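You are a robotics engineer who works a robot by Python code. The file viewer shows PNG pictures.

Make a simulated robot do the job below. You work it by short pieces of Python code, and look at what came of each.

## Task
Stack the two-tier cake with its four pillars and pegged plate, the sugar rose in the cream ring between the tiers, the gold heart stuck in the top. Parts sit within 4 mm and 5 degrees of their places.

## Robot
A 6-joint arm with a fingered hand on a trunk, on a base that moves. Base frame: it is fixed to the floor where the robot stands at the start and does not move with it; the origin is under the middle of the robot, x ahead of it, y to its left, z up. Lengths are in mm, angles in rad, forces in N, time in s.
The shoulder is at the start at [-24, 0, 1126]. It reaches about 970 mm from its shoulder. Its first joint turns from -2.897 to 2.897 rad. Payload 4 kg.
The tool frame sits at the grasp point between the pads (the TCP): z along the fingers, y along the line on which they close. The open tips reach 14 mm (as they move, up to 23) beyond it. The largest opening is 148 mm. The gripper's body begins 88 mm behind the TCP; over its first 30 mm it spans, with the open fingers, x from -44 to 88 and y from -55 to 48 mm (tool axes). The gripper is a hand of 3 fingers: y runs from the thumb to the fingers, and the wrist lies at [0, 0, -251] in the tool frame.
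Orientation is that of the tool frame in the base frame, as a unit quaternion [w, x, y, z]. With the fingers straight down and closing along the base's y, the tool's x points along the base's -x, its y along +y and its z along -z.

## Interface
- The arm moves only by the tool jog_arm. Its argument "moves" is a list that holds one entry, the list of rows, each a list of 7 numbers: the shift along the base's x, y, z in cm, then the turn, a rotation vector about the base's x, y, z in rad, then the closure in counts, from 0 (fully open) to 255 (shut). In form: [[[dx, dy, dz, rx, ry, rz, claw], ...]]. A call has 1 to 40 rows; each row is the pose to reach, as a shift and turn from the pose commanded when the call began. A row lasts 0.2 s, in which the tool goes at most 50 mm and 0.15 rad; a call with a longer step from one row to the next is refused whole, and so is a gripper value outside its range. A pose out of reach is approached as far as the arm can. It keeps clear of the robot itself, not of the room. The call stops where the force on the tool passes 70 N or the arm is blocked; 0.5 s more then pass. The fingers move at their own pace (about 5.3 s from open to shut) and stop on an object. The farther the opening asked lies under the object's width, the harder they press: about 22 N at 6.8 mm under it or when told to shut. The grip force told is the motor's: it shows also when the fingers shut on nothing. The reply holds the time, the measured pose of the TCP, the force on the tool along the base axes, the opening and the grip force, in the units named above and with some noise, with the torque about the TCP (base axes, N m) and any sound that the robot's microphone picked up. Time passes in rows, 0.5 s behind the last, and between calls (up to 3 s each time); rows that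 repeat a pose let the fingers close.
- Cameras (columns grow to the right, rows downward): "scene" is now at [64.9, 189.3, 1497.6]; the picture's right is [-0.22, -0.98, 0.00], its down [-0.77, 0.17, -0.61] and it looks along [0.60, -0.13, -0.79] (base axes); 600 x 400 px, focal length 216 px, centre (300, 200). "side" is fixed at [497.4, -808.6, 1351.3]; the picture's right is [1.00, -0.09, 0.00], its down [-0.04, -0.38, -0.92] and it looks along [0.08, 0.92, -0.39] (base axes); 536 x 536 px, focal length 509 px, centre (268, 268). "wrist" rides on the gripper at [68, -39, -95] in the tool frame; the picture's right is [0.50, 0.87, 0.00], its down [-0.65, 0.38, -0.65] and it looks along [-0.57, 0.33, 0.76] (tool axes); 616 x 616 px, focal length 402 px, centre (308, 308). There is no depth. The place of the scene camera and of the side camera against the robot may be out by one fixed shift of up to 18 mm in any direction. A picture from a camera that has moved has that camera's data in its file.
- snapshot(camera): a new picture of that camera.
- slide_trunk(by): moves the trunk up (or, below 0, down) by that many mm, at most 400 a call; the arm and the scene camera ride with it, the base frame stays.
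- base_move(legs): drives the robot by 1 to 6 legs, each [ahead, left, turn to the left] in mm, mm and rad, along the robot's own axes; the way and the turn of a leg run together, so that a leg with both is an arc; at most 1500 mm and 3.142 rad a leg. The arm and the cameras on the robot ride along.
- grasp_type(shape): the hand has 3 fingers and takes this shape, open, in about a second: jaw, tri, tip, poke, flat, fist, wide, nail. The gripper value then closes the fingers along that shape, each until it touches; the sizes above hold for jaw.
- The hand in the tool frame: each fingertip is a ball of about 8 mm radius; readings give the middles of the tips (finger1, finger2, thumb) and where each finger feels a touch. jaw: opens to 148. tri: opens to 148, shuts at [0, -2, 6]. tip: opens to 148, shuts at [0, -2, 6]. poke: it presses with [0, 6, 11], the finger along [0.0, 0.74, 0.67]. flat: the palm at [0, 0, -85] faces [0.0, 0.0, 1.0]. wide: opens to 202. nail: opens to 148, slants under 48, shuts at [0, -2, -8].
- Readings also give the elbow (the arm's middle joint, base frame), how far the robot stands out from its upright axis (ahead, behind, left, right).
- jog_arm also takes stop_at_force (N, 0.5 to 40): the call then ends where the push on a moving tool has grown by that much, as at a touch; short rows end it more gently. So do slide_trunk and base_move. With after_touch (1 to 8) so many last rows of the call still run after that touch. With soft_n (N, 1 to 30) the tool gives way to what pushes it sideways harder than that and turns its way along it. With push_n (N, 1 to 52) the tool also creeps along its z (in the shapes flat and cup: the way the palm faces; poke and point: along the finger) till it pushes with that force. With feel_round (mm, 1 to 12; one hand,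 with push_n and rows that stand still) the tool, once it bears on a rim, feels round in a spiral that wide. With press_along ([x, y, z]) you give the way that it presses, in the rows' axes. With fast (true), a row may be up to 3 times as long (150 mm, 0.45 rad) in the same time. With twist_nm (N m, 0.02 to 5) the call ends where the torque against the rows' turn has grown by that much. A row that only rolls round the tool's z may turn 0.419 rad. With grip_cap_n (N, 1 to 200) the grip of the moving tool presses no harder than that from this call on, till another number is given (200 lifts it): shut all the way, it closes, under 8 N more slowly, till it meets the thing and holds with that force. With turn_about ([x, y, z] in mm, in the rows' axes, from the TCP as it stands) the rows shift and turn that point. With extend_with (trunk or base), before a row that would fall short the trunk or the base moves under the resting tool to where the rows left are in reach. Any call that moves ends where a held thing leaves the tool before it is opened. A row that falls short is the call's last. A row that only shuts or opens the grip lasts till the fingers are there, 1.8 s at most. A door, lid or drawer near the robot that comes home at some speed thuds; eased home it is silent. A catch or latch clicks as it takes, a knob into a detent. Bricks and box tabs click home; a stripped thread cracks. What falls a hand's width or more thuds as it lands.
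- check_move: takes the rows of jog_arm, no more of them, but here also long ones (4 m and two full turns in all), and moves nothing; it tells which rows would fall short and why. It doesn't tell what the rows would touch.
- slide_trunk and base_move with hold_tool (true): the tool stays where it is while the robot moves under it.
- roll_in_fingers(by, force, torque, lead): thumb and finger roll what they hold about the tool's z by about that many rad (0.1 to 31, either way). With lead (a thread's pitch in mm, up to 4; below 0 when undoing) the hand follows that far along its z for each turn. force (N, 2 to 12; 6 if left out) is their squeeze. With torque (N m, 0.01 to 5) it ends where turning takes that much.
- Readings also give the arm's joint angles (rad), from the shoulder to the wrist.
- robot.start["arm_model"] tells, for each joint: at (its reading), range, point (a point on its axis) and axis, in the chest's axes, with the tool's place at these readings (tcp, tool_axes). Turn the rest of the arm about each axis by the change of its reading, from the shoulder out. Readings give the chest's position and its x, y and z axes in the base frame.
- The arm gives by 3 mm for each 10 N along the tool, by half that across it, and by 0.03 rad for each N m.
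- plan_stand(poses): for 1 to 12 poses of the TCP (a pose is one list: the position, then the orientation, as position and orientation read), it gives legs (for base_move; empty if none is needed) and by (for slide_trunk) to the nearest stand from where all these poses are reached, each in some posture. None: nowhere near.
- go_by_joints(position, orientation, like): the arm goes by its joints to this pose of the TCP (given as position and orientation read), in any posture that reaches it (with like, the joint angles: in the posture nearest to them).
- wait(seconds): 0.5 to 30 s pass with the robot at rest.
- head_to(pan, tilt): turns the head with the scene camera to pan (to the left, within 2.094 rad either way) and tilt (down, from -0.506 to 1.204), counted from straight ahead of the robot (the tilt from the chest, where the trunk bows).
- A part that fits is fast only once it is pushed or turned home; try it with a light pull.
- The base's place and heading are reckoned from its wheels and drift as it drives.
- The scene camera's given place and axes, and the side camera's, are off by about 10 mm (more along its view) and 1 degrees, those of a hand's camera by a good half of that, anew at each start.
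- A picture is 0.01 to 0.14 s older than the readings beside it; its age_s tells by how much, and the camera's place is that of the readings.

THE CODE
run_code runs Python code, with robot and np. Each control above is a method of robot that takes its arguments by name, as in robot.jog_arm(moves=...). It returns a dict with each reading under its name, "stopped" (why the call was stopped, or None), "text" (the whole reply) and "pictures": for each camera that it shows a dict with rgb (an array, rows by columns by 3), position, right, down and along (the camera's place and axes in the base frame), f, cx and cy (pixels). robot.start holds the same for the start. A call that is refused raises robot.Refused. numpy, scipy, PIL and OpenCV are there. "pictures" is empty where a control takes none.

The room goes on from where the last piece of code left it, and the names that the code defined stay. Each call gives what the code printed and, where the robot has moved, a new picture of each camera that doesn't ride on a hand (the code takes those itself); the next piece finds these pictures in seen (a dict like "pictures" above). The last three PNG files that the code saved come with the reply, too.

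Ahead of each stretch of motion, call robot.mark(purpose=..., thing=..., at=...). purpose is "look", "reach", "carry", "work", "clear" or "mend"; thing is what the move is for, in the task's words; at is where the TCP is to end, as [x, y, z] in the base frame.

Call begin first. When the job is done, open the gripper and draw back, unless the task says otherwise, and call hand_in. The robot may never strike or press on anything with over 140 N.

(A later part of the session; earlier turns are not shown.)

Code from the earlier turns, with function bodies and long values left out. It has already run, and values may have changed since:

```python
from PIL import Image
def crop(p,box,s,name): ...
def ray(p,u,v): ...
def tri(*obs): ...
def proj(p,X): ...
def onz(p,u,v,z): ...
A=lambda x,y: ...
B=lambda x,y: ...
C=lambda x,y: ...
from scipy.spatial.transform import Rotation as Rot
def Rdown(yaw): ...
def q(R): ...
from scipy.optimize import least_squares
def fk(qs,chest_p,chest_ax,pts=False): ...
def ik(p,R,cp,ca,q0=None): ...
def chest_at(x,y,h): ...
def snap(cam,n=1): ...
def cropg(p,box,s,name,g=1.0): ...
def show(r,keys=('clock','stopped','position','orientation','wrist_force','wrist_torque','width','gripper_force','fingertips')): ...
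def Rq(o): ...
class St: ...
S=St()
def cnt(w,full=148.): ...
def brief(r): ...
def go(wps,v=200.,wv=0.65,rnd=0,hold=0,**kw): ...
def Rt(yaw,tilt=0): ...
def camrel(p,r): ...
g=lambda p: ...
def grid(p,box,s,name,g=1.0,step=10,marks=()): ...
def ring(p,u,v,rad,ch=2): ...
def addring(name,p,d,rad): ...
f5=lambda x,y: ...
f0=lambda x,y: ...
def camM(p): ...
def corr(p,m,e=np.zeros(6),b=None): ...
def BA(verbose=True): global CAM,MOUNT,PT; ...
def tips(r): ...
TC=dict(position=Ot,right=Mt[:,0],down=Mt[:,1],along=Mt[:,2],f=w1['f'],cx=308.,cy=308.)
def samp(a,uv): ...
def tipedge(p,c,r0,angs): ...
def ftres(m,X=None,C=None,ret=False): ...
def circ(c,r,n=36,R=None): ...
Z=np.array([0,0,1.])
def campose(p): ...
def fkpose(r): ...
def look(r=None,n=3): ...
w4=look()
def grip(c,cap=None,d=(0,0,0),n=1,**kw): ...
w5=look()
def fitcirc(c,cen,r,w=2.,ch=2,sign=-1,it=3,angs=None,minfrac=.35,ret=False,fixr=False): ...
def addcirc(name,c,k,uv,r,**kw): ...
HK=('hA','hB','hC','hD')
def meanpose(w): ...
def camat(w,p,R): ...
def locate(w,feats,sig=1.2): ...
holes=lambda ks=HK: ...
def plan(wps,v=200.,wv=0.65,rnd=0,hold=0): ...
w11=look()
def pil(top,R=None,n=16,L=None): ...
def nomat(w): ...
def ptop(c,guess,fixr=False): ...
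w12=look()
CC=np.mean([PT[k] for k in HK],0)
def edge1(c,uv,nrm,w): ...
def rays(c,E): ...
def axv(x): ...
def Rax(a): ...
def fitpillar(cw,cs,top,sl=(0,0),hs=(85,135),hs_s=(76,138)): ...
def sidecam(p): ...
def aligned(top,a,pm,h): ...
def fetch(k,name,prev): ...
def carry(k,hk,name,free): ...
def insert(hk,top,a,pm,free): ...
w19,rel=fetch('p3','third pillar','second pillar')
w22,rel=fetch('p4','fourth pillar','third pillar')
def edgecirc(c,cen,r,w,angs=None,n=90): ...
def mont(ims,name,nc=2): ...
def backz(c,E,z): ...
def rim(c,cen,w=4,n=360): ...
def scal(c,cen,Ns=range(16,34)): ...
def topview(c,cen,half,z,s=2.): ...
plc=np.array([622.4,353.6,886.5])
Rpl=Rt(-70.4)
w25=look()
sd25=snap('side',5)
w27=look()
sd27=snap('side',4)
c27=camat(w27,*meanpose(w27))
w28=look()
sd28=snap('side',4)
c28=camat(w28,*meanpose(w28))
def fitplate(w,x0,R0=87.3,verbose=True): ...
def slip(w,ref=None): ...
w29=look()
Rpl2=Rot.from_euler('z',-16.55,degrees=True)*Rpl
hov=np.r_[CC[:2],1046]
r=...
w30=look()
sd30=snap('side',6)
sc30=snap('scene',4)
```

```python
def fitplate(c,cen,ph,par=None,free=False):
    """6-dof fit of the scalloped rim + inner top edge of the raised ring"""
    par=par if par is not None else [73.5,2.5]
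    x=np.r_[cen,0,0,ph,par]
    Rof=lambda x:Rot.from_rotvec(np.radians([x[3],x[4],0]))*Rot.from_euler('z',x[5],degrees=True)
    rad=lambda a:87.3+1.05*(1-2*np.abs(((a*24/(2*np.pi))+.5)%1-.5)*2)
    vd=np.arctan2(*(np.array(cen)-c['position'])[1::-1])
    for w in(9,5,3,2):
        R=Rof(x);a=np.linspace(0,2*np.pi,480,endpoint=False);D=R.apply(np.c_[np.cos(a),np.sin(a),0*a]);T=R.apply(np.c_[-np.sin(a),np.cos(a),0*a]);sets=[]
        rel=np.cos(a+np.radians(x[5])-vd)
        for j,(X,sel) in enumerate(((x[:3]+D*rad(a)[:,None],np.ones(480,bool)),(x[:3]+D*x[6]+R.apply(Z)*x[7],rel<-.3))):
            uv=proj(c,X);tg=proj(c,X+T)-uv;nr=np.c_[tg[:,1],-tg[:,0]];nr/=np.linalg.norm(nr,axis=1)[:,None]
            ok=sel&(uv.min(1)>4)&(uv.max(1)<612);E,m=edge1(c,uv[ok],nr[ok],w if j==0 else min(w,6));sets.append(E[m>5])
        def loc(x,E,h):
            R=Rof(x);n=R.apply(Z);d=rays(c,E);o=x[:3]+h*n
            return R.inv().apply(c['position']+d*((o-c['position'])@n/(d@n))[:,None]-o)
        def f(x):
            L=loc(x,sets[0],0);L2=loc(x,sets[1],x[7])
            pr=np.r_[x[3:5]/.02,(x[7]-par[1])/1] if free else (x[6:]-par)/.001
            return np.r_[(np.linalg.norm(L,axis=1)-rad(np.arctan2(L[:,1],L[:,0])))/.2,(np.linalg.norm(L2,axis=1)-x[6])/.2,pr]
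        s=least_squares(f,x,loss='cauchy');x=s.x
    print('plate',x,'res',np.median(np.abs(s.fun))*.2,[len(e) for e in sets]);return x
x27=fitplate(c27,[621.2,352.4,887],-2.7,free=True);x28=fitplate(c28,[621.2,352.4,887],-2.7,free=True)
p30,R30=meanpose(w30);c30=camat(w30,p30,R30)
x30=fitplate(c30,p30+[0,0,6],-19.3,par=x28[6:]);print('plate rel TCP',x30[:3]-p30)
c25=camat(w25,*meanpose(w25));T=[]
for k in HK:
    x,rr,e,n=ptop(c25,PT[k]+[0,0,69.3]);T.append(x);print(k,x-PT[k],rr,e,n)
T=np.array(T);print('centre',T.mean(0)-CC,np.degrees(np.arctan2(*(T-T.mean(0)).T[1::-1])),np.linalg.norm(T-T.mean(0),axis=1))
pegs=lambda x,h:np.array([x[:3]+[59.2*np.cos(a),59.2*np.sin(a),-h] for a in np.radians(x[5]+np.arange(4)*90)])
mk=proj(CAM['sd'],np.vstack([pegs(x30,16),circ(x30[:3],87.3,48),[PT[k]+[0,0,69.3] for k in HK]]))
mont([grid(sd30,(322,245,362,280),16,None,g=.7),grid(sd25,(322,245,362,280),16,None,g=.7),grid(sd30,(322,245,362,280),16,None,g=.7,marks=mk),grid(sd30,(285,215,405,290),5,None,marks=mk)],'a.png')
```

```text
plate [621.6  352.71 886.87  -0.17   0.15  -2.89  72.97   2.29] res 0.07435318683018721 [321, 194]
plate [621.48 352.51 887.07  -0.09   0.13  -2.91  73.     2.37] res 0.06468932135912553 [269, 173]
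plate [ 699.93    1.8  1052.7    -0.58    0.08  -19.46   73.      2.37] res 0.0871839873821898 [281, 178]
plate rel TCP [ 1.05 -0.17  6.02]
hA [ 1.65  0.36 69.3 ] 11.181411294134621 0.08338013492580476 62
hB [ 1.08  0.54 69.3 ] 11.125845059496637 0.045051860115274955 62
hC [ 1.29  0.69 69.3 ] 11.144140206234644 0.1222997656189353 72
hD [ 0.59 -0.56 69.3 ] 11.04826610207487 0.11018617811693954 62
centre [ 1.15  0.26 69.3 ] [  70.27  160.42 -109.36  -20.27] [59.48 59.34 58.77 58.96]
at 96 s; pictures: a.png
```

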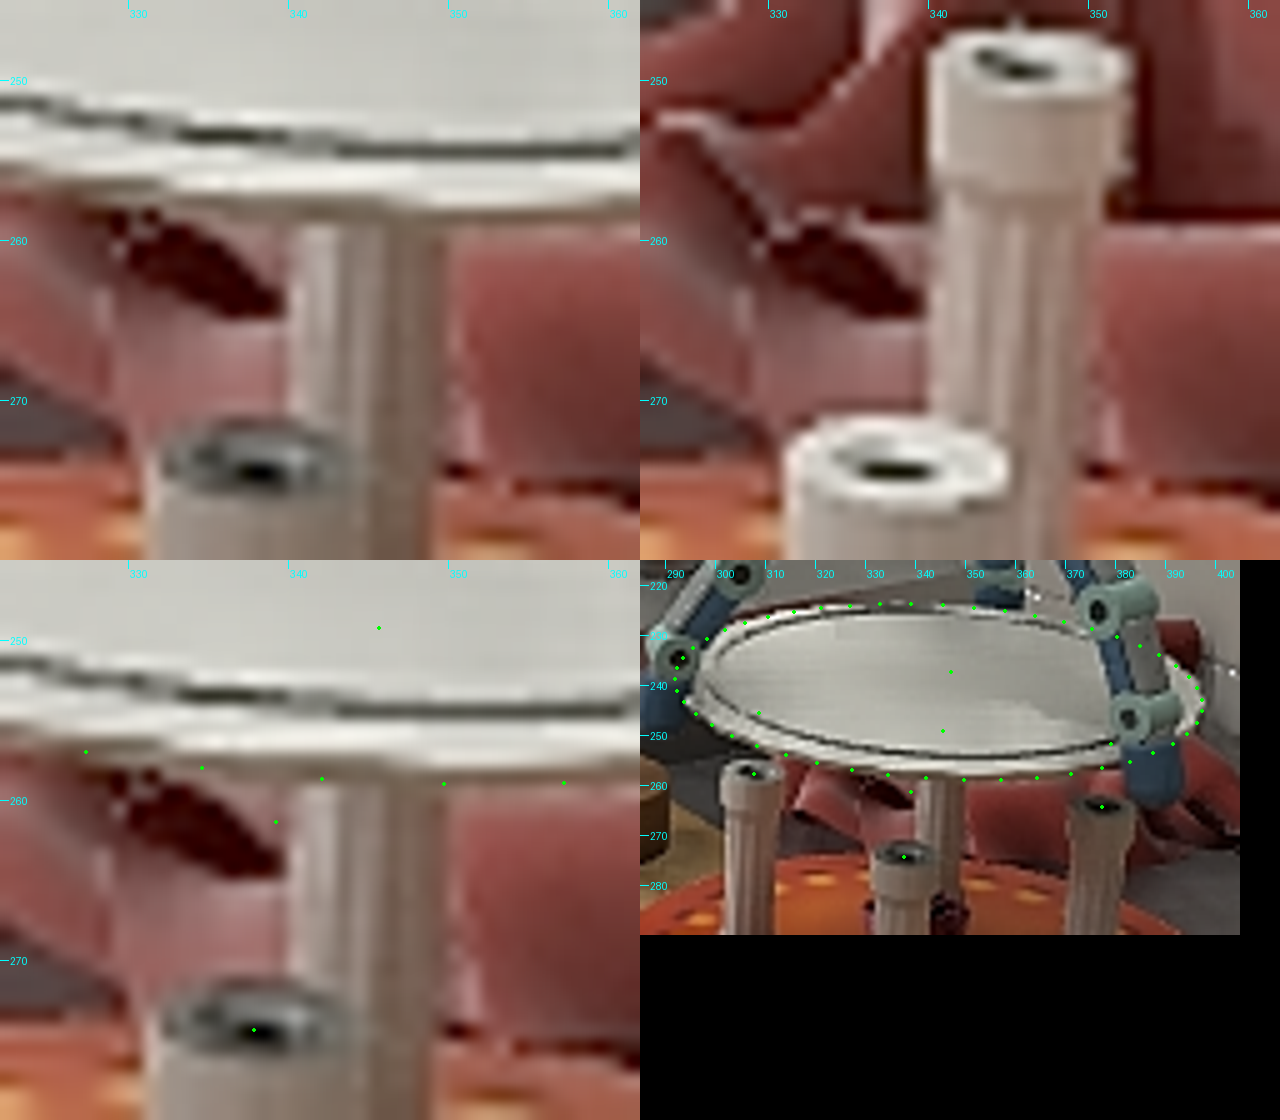

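```python
for nm,w in dict(w4=w4,w5=w5,w11=w11,w12=w12,w19=w19,w22=w22).items():
    c=camat(w,*meanpose(w));d=plc-c['position'];print(nm,proj(c,plc),np.degrees(np.arctan2(-d[2],np.linalg.norm(d[:2])-87)))
sd30=snap('side',12)
df=dict(f32=np.clip(np.abs(sd30['f32']-sd25['f32'])*3,0,255))
mont([grid(sd30,(290,238,400,275),12,None,g=.7),grid(sd25,(290,238,400,275),12,None,g=.7),grid(df,(290,238,400,275),12,None)],'a.png',1)
grid(sc30,(330,125,425,215),11,'b.png')
Image.fromarray(w5['rgb']).save('c.png')
```

```text
w4 [666.91 407.66] 21.317526341579832
w5 [662.95 404.56] 21.75541237998628
w11 [425.16 426.55] 40.7576608960684
w12 [422.15 425.34] 41.02368073278396
w19 [539.57 379.85] 43.03091729672896
w22 [612.94 352.3 ] 42.23362635339192
at 96 s; pictures: a.png, b.png, c.png
```

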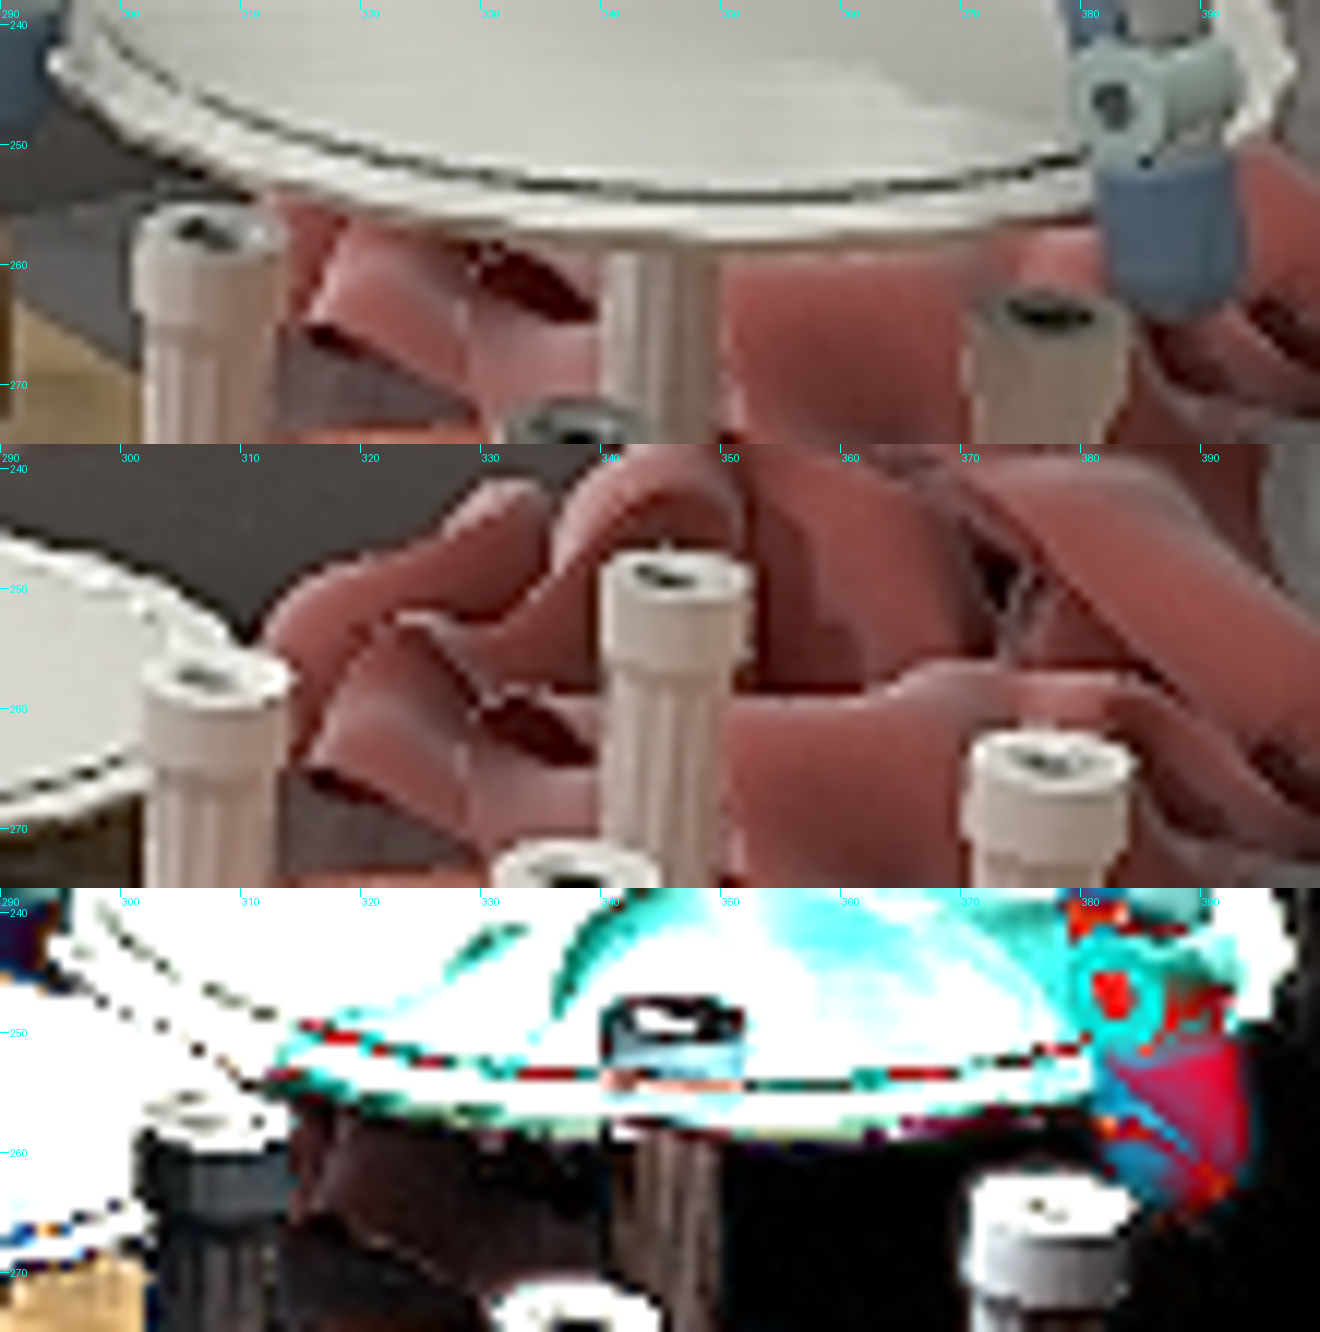

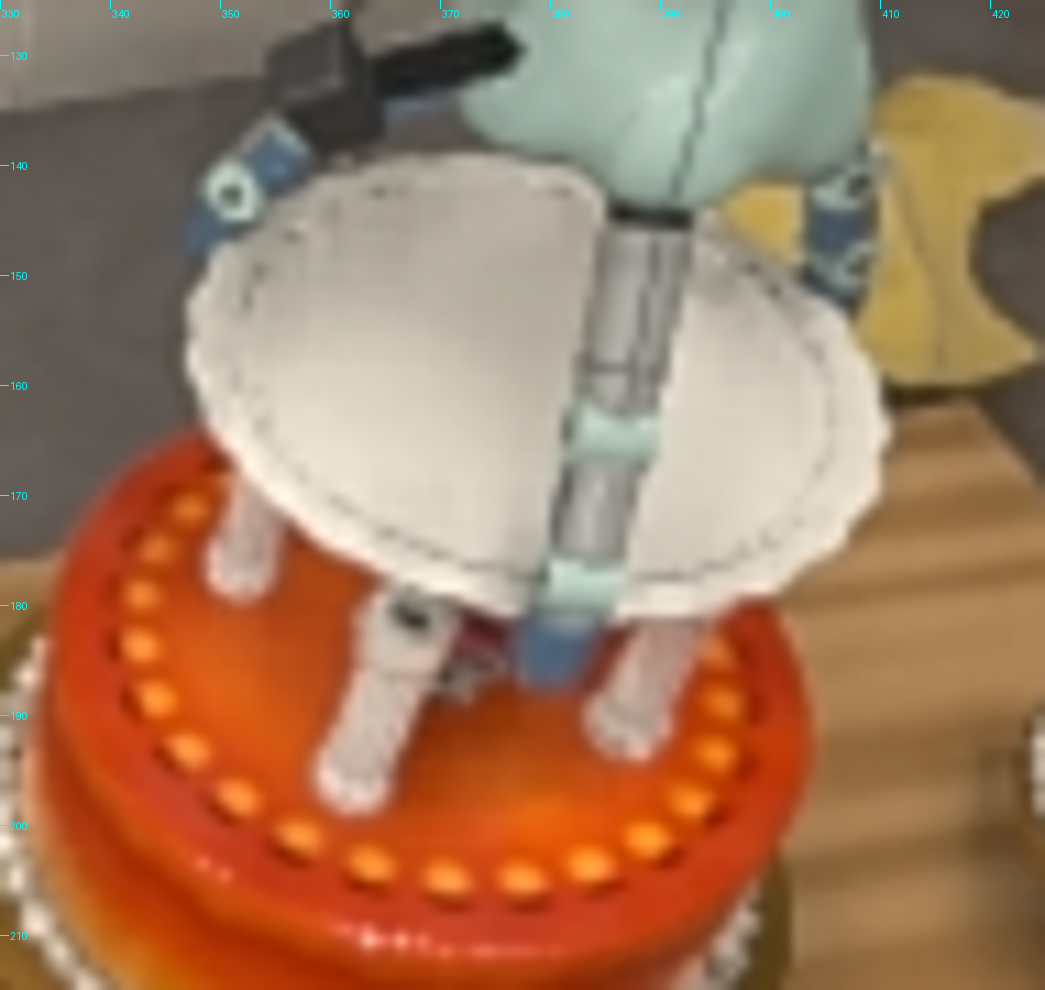

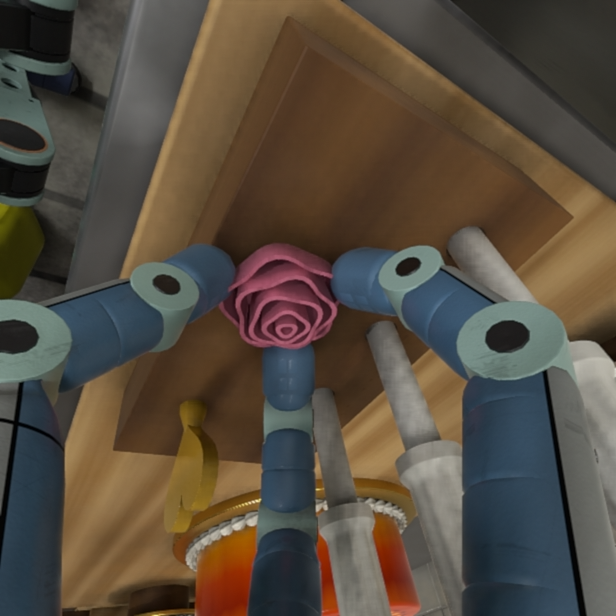

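```python
dv=CC-CAM['sd']['position'];dv[2]=0;dv/=np.linalg.norm(dv)
Rtl=Rot.from_rotvec(np.cross(Z,dv)*np.radians(17))
print(Rtl.apply(-dv*87))
wp=[(S.p+[0,0,20],Rtl*Rpl2)]
print(robot.check_move(moves=[plan(wp,60,.35)[0]])['text'])
robot.mark(purpose='look',thing='pegs of the plate',at=wp[0][0].tolist())
r=go(wp,v=60,wv=.35)
w31=look();sd31=snap('side',10)
p31,R31=meanpose(w31);c31=camat(w31,p30,R30);x31=fitplate(c31,x30[:3],x30[5],par=x28[6:])
grid(sd31,(285,195,410,280),11,'a.png',g=.7)
```

```text
[-20.59 -80.61  25.44]
every row is in reach
fingertips at the last pose, as now bent (base frame): [[740.0, 82.0, 1043.0], [750.0, -73.0, 1087.0], [607.0, -2.0, 1077.0]]
clock: 97.3
position: [698.7, 1.3, 1066.8]
orientation: [0.074, 0.679, 0.718, -0.13]
wrist_force: [-0.6, 0.4, -1.0]
wrist_torque: [0.0, 0.06, 0.01]
width: 173.4
gripper_force: 11.9
shape: wide
fingertips: [[81.6, 47.1, -1.6], [-79.4, 46.4, -1.4], [-0.1, -92.6, -1.1]]
touch: [[75.7, 44.1, -8.9], [-74.1, 41.7, -9.1], [0.8, -85.8, -8.5]]
joint angles: [0.127, 0.442, 0.0, 1.442, -0.248, 1.292, 0.332]
joints allow a turn about the tool's z of: [2.618, -3.316]
chest position: [153.7, -107.9, 1130.5]
rows 7 err [-0.28 -0.64  0.8 ] [-0.24 -0.07  0.17]
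cmd [ 698.98    1.94 1066.  ] cam [ 0.82 -1.38  0.36] fk [1.3  0.49 0.89] read [-0.28 -0.64  0.8 ]
rot cam [-0.1  -0.09  0.17] fk [-0.12 -0.07  0.16] read [-0.24 -0.07  0.17]
plate [ 699.98    1.92 1052.63   -0.63    0.05  -19.53   73.      2.37] res 0.07424316678394405 [281, 178]
at 97 s; pictures: scene, side, a.png
```

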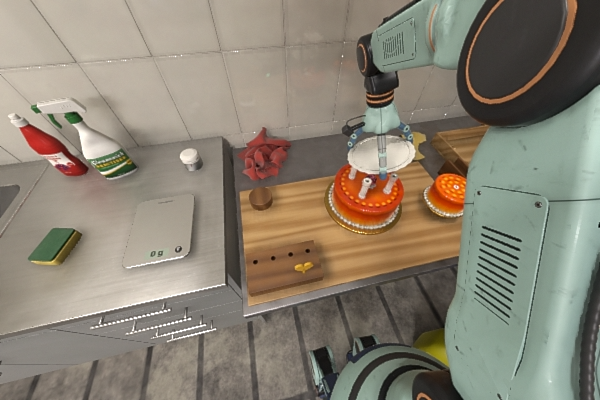

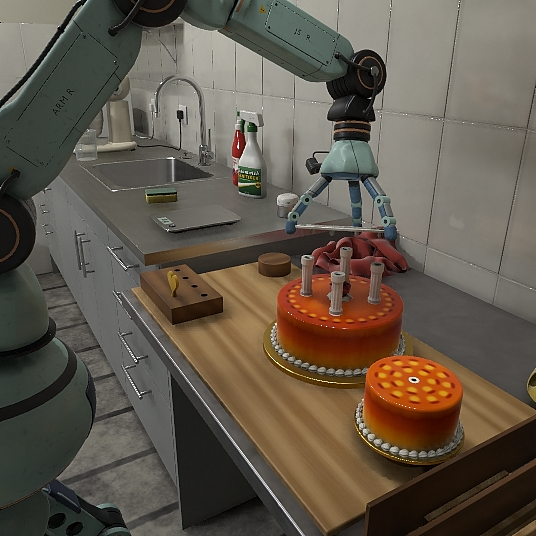

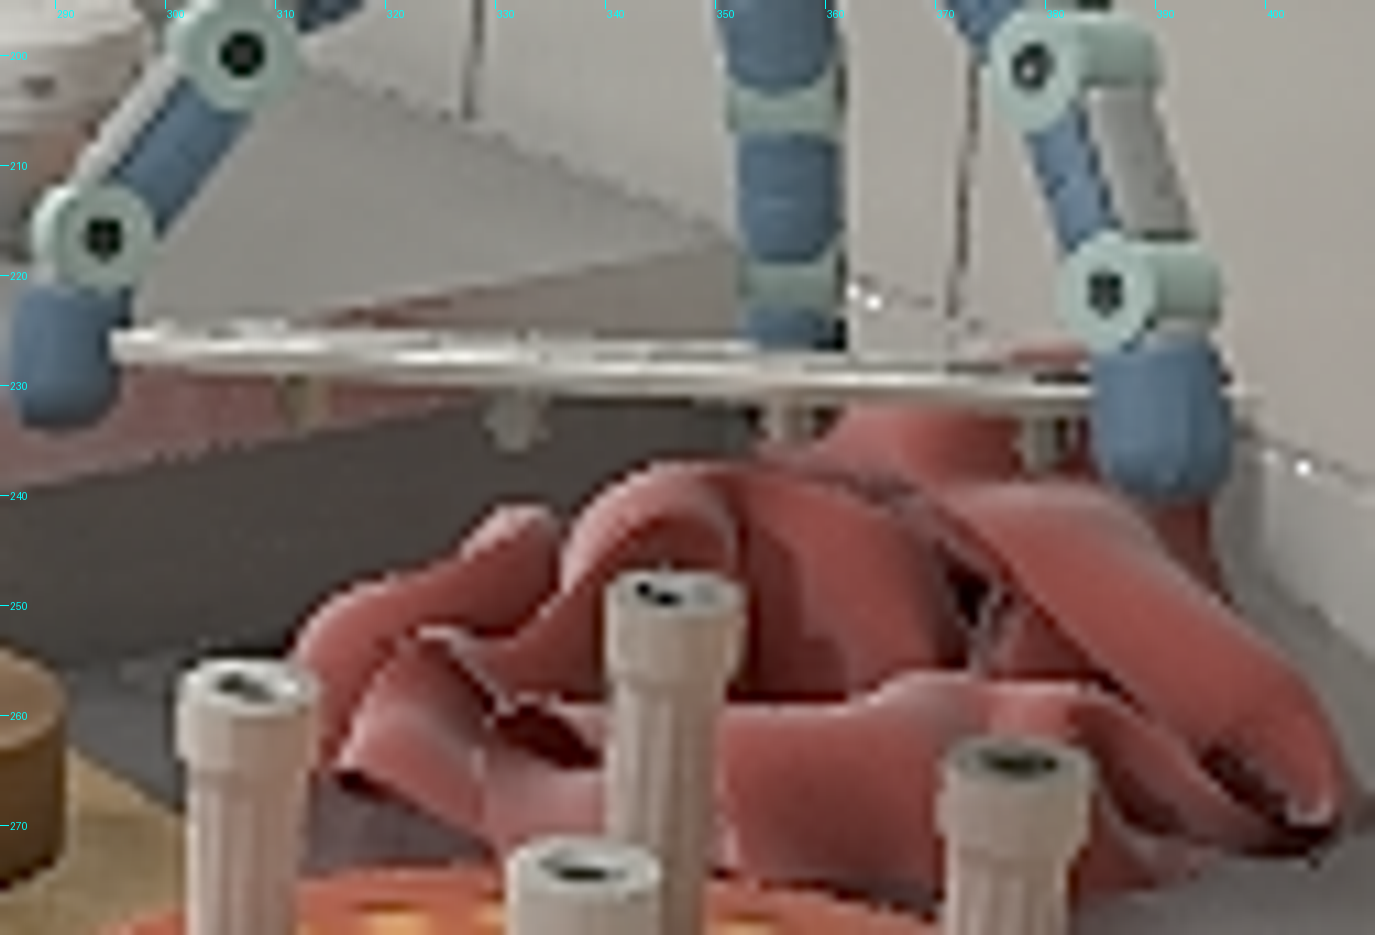

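```python
Rr31=R31*R30.inv();cen31=p31+Rr31.apply(x31[:3]-p30)
obs=np.array([312.7,331.6,356.6,379.8]);out=[]
for ph in np.arange(-60,30,.25):
    a_=np.radians(ph+np.arange(4)*90);X=cen31+Rr31.apply(np.c_[59.2*np.cos(a_),59.2*np.sin(a_),-8+0*a_])
    e=np.sort(proj(CAM['sd'],X)[:,0])-obs;out.append((e.std(),ph,e.mean()))
out=np.array(out)
for i in range(1,len(out)-1):
    if out[i,0]<out[i-1,0] and out[i,0]<out[i+1,0]: print(out[i])
# pillar tops as the side camera sees them
for k,uv in dict(hA=(346.2,248.8),hB=(307.6,257.0),hC=(337.9,273.9),hD=(377.6,263.8)).items(): print(k,np.array(uv)-proj(CAM['sd'],PT[k]+[0,0,69.3]))
for dz in(69.3,70,70.7):
    T=np.array([np.r_[ptop(c25,PT[k]+[0,0,dz])[:2]] for k in HK]);print(dz,T[:,:3].mean(0)-CC,T[:,3],np.linalg.norm(T[:,:2]-T[:,:2].mean(0),axis=1).mean())
mk=np.vstack([np.vstack([circ(PT[k],11,16),circ(PT[k]+[0,0,70],11,16)]) for k in HK])
grid(w25,(100,170,380,440),4,'a.png',marks=proj(c25,mk));grid(sd25,(290,235,395,325),12,'b.png',marks=proj(CAM['sd'],mk))
```

```text
[  0.16 -34.75  -0.03]
[ 1.74  5.75 -0.03]
hA [ 0.51 -0.46]
hB [-0.18 -0.8 ]
hC [ 0.01 -0.49]
hD [ 0.23 -0.61]
69.3 [ 1.15  0.26 69.3 ] [11.18 11.13 11.14 11.05] 59.140965857165604
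70 [ 0.55  0.74 70.  ] [11.13 11.08 11.09 11.  ] 58.87519950943789
70.7 [-0.06  1.22 70.7 ] [11.08 11.03 11.04 10.95] 58.60915312534998
at 97 s; pictures: a.png, b.png
```

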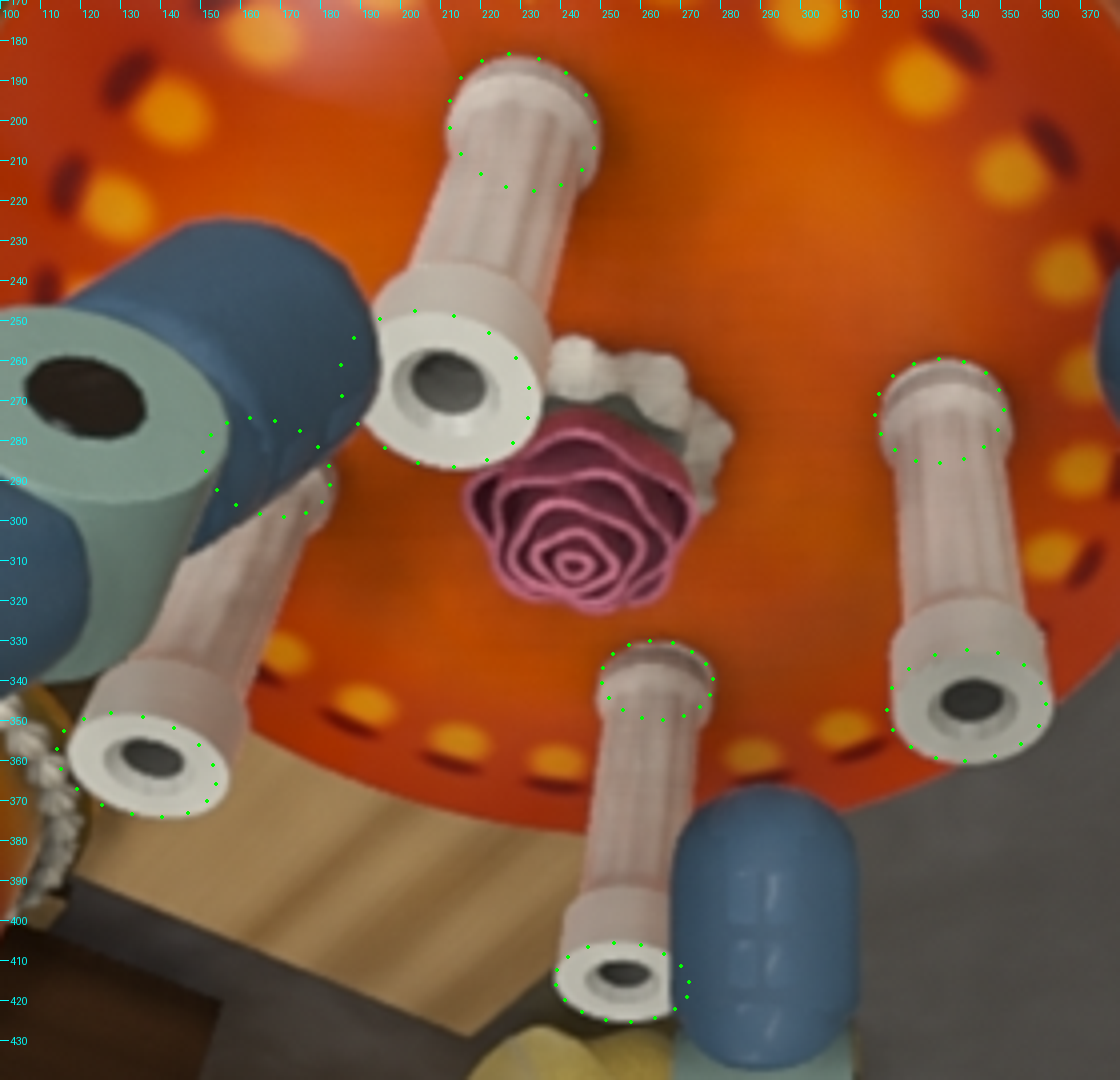

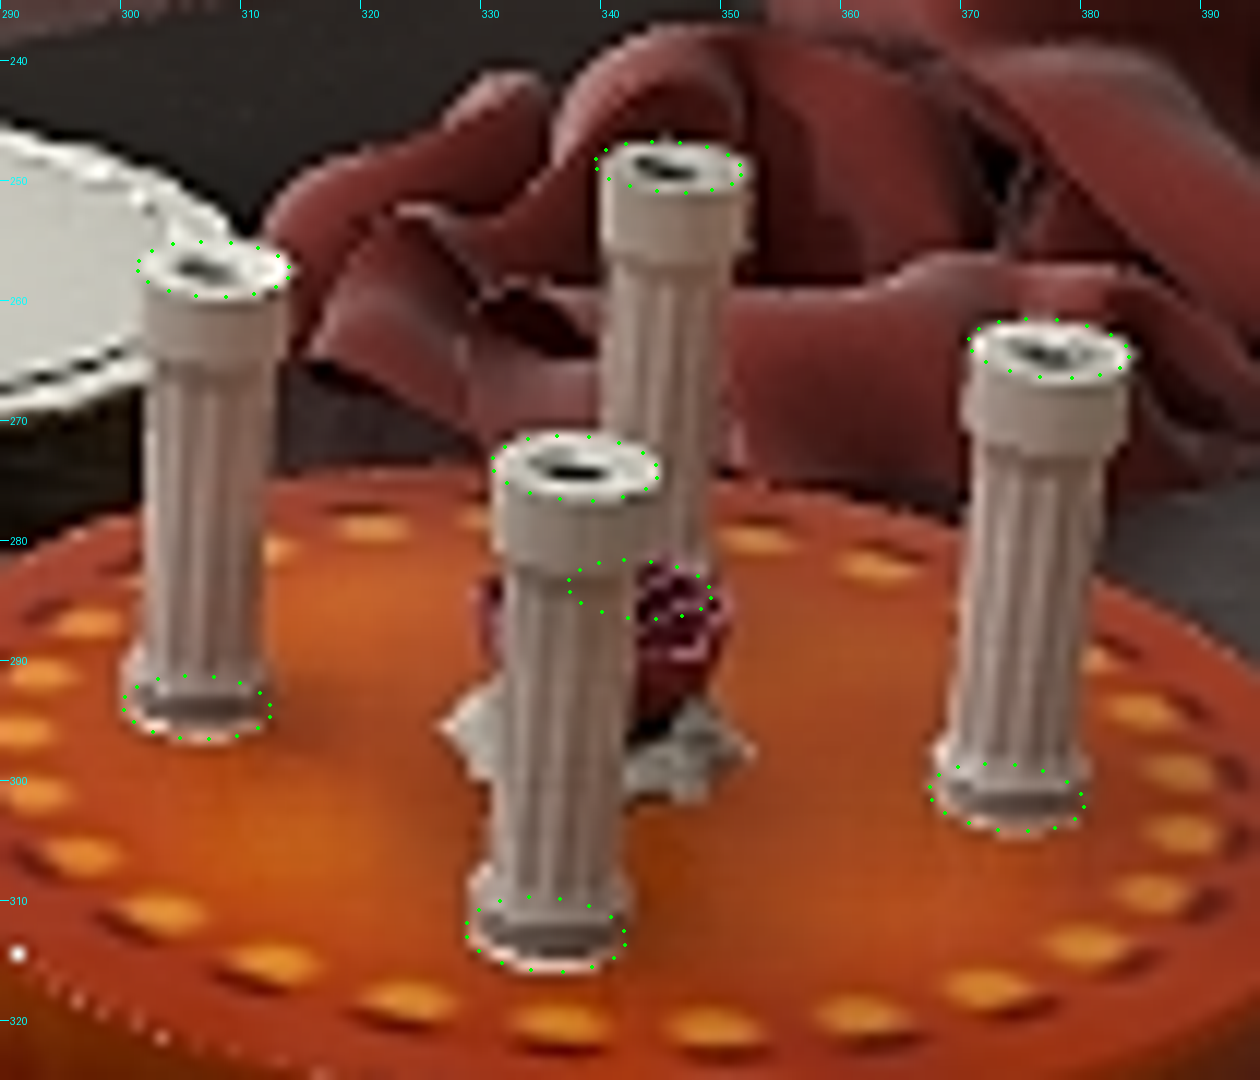

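```python
Rpl3=Rot.from_euler('z',15.0,degrees=True)*Rot.from_euler('x',.45,degrees=True)*Rpl2
PC=CC+[.4,.4,70]
robot.mark(purpose='carry',thing='pegged plate',at=[698.3,2.1,1013])
r=go([([698.3,2.1,1042],Rpl3),([698.3,2.1,1025],)],v=60,wv=.4)
w32=look();sd32=snap('side',6);sc32=snap('scene',4)
p32,R32=meanpose(w32);c32=camat(w32,p32,R32);x32=fitplate(c32,p32+[1,.2,6],-19.5,par=x28[6:]);print(x32[:3]-PC)
mont([grid(sd32,(280,215,410,290),8,None,marks=proj(CAM['sd'],circ(x32[:3],87.3,48))),grid(sc32,(330,135,425,205),9,None,marks=proj(CAM['sc1'],circ(x32[:3],87.3,48)))],'a.png',1)
```

```text
clock: 99.3
position: [698.3, 2.3, 1026.5]
orientation: [-0.001, 0.588, 0.809, 0.001]
wrist_force: [-0.9, -0.7, -1.2]
wrist_torque: [0.02, 0.02, -0.03]
width: 174.0
gripper_force: 11.9
shape: wide
fingertips: [[81.0, 47.8, -2.2], [-79.4, 46.4, -1.4], [-0.1, -92.6, -1.1]]
touch: [[75.7, 44.3, -8.6], [-73.8, 42.1, -10.5], [0.2, -85.7, -7.7]]
joint angles: [0.253, 0.386, 0.0, 1.634, 0.042, 0.995, -0.161]
joints allow a turn about the tool's z of: [3.142, -2.793]
chest position: [153.8, -107.8, 1130.5]
rows 9 err [0.  0.2 1.5] [-0.27 -0.09 -0.07]
cmd [ 698.3    2.1 1025. ] cam [-0.69 -0.81  0.7 ] fk [ 0.83 -0.04  1.58] read [0.  0.2 1.5]
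rot cam [-0.14 -0.09 -0.06] fk [-0.31 -0.05 -0.07] read [-0.27 -0.09 -0.07]
plate [ 699.71    1.91 1032.45   -0.34   -0.13  -19.75   73.      2.37] res 0.09188674969648503 [282, 175]
[ 0.33 -0.44 17.58]
at 99 s; pictures: scene, side, a.png
```

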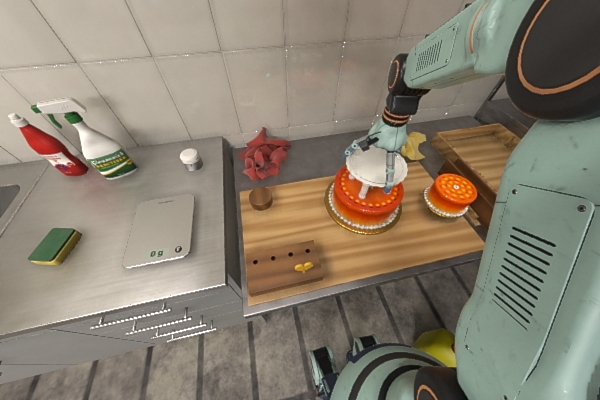

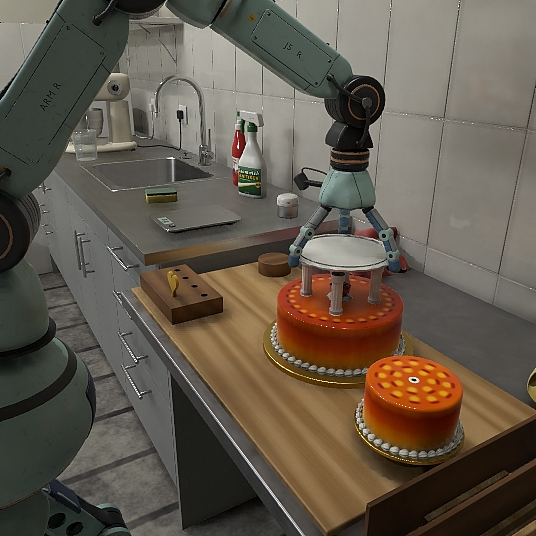

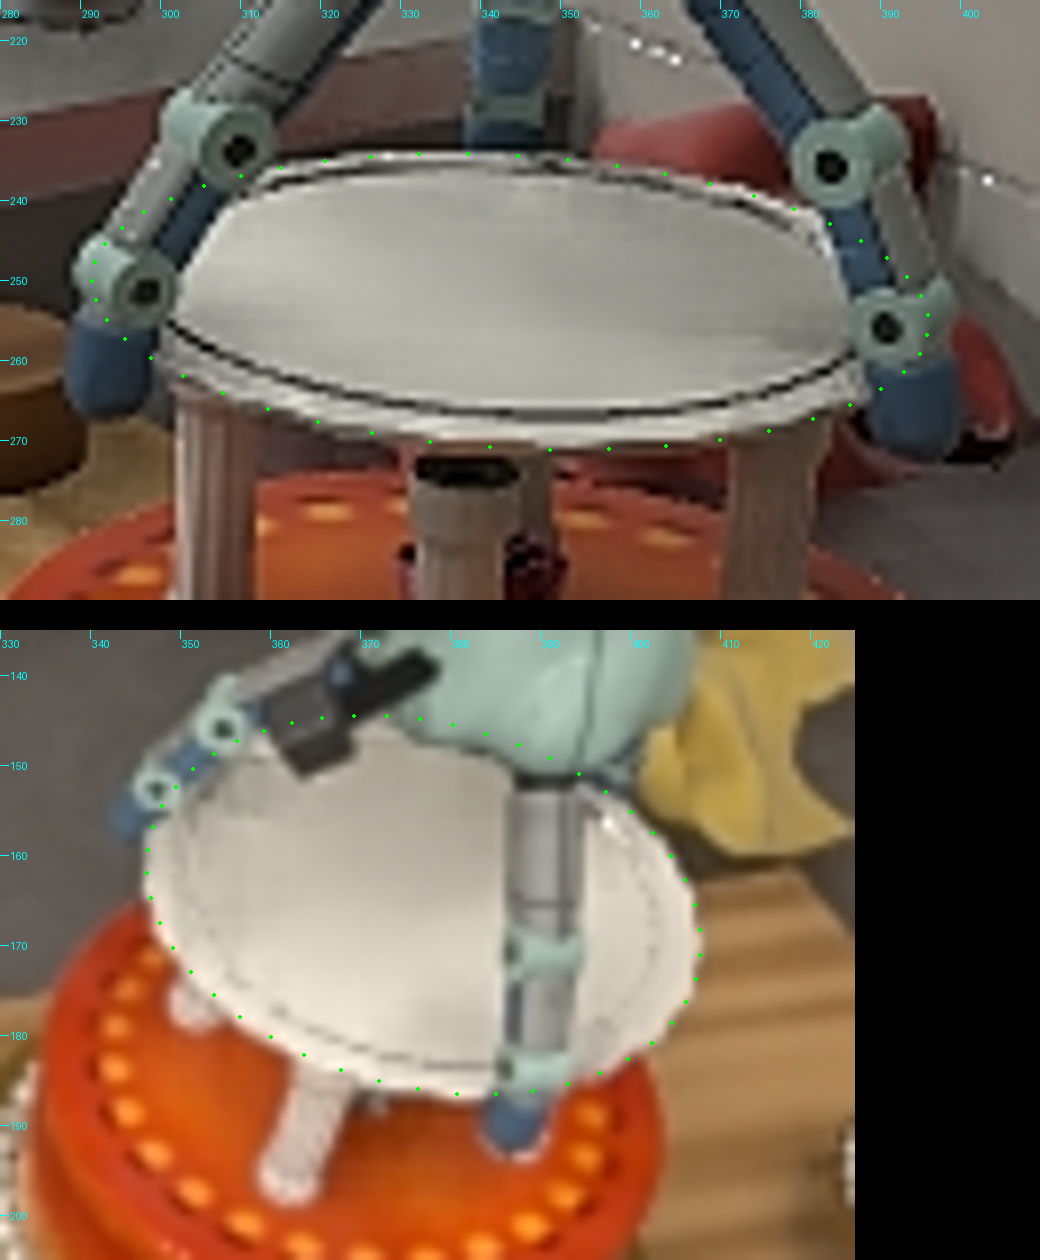

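```python
r=go([([698.4,2.6,1021.5],),([698.4,2.6,1007],)],v=12,stop_at_force=5)
w33=look();sd33=snap('side',6);sc33=snap('scene',4)
p33,R33=meanpose(w33);c33=camat(w33,p33,R33);x33=fitplate(c33,p33+[1,.2,6],-19.5,par=x28[6:]);print(x33[:3]-PC)
grid(sd33,(280,215,410,320),9,'a.png')
```

```text
clock: 101.7
position: [697.1, 1.9, 1011.8]
orientation: [-0.003, 0.588, 0.809, 0.001]
wrist_force: [-0.4, -0.2, 0.7]
wrist_torque: [0.02, 0.05, 0.0]
width: 173.8
gripper_force: 11.8
shape: wide
fingertips: [[82.3, 47.6, -2.1], [-78.8, 45.7, -1.1], [-0.1, -92.6, -1.1]]
touch: [[76.0, 44.2, -7.9], [-73.3, 43.0, -10.1], [0.0, -85.9, -8.9]]
joint angles: [0.251, 0.405, 0.0, 1.648, 0.045, 0.963, -0.162]
joints allow a turn about the tool's z of: [3.142, -2.793]
chest position: [153.5, -107.9, 1130.5]
stopped in row 9: the force on the tool changed by as much as was asked; the commanded pose now lies on the row's line, as far along as the tool got
STOPPED stopped in row 9: the force on the tool changed by as much as was asked; the commanded pose now lies on the row's line, as far along as the tool got
rows 9 err [-1.3 -0.7  4.8] [-0.14  0.09 -0.07]
cmd [ 697.1    1.9 1011.8] cam [ 0.87 -0.7  -0.08] fk [1.77 1.17 0.53] read [0. 0. 0.]
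rot cam [-0.15  0.2  -0.04] fk [-0.21  0.01 -0.06] read [-0.14  0.09 -0.07]
plate [ 699.56    2.42 1018.37   -0.17    0.17  -19.6    73.      2.37] res 0.07578350071304385 [275, 178]
[0.19 0.08 3.51]
at 102 s; pictures: scene, side, a.png
```

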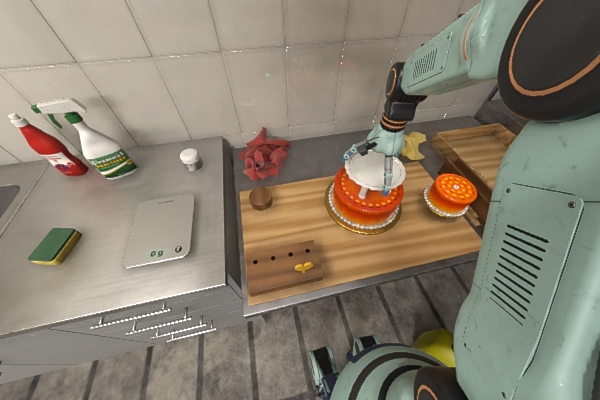

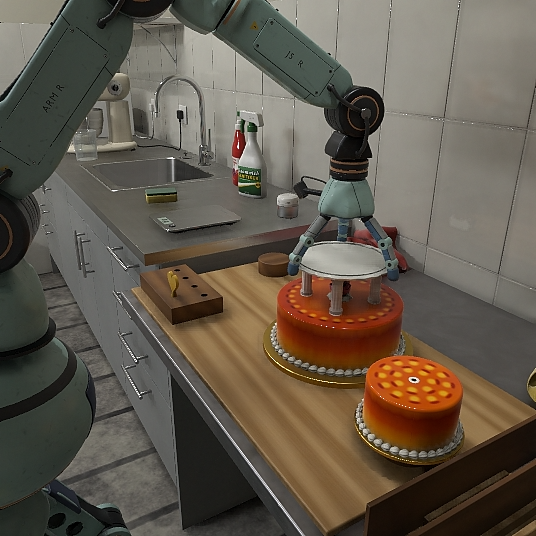

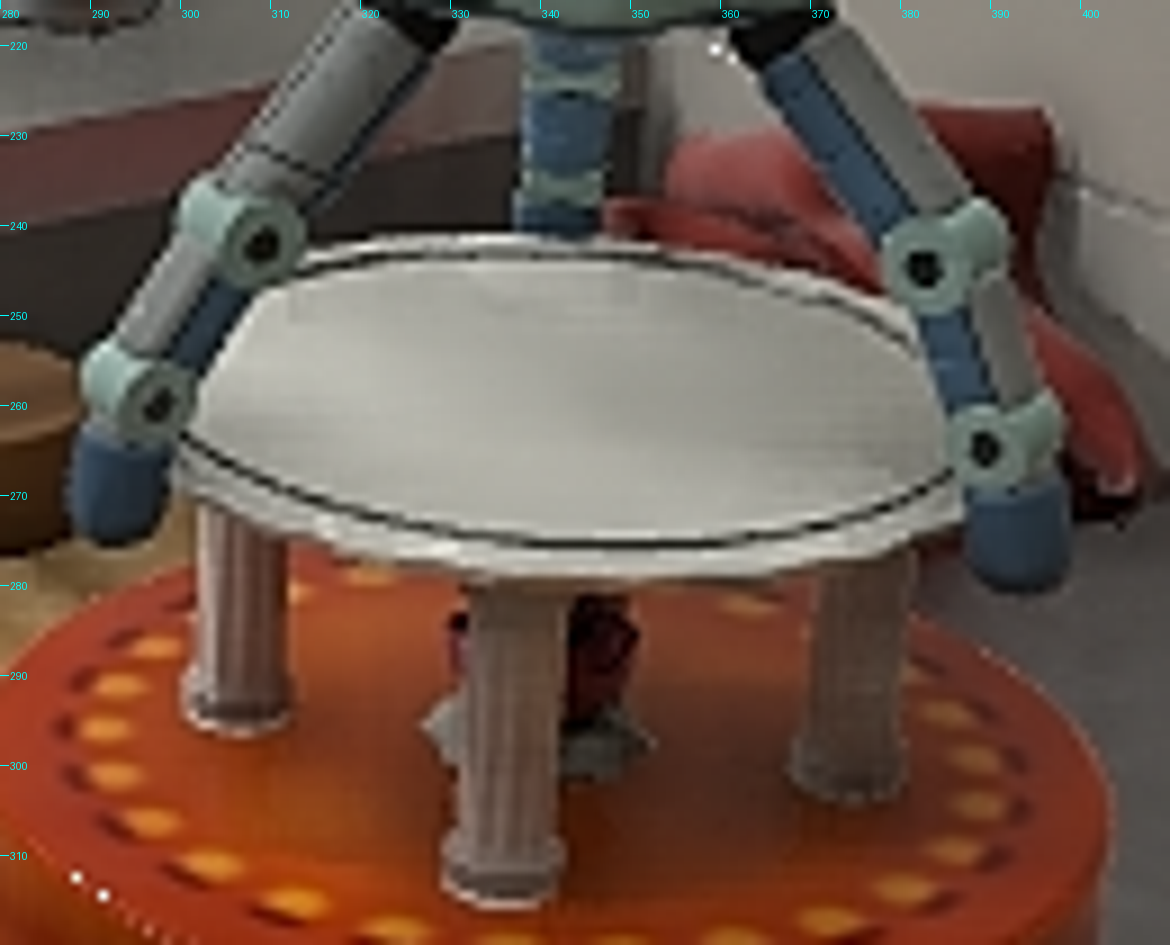

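```python
S.p=np.array([698.4,2.6,1010.8])
robot.mark(purpose='clear',thing='pegged plate',at=(S.p+[0,0,50]).tolist())
r=grip(cnt(194,202))
w34=look();p34,R34=meanpose(w34);x34=fitplate(camat(w34,p34,R34),x33[:3],-19.5,par=x28[6:])
tp=PT['top'].copy();Rti=Rt(-65)
robot.mark(purpose='reach',thing='top tier',at=(tp+[0,0,-24]).tolist())
r=go([(S.p+[0,0,45],),(S.p+[0,0,68],),(np.r_[tp[:2],1078],Rti,cnt(152,202)),(np.r_[tp[:2],1010],None,cnt(148,202))],v=170,rnd=25)
w35=look();sd35=snap('side',5);sc35=snap('scene',3)
p35,R35=meanpose(w35);c35=camat(w35,p35,R35)
print(fitcirc(c35,tp,7,w=2.5),fitcirc(c35,tp,3,w=2,sign=1))
X=np.vstack([circ(tp,7,12),circ(tp-[0,0,3],60,48),circ(np.r_[tp[:2],886],71,48)])
grid(w35,(0,0,616,616),2,'a.png',step=50,marks=proj(c35,X))
grid(sd35,(270,220,500,480),5,'b.png',step=20,marks=proj(CAM['sd'],X))
```

```text
clock: 102.7
position: [697.2, 1.9, 1011.6]
orientation: [-0.001, 0.588, 0.809, 0.001]
wrist_force: [0.5, 0.6, -0.2]
mean force: [-0.03, -0.14, 0.23]
wrist_torque: [0.01, -0.01, -0.01]
width: 193.8
gripper_force: 0.1
shape: wide
fingertips: [[90.9, 53.1, -8.8], [-90.5, 53.3, -8.6], [-0.5, -105.1, -9.9]]
joint angles: [0.25, 0.403, 0.0, 1.651, 0.044, 0.96, -0.159]
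joints allow a turn about the tool's z of: [3.142, -2.793]
chest position: [153.6, -107.8, 1130.5]
cmd [ 698.4    2.6 1010.8] cam [-1.02 -1.43  0.44] fk [0.23 0.78 1.6 ] read [-1.2 -0.7  0.8]
rot cam [-0.25 -0.03 -0.11] fk [-0.23 -0.1  -0.15] read [-0.27 -0.09 -0.07]
plate [ 699.22    1.82 1018.25   -0.09    0.18  -19.68   73.      2.37] res 0.06961859675134718 [283, 173]
clock: 106.2
position: [734.6, -261.8, 1010.2]
orientation: [-0.001, 0.536, 0.844, -0.001]
wrist_force: [-0.6, -0.6, -0.4]
wrist_torque: [0.03, 0.01, 0.03]
width: 147.3
gripper_force: 0.1
shape: wide
fingertips: [[71.7, 40.0, 5.6], [-69.9, 40.7, 5.8], [-0.4, -81.7, 5.6]]
joint angles: [0.74, 0.562, 0.0, 1.428, 0.101, 1.059, -0.799]
joints allow a turn about the tool's z of: [3.665, -2.094]
chest position: [153.7, -107.8, 1130.5]
rows 16 err [-0.31  1.81  0.2 ] [-0.04  0.16  0.16]
cmd [ 734.91 -263.61 1010.  ] cam [ 0.19  2.06 -1.28] fk [0.08 3.44 0.17] read [-0.31  1.81  0.2 ]
rot cam [0.06 0.03 0.1 ] fk [0.01 0.17 0.21] read [-0.04  0.16  0.16]
(array([ 735.25, -264.19,  955.79]), np.float64(6.881946089766381), 0.025286122758403362, 72) (array([ 735.24, -264.19,  955.79]), np.float64(2.9631117187712714), 0.02422261734805531, 72)
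at 106 s; pictures: scene, side, a.png, b.png
```

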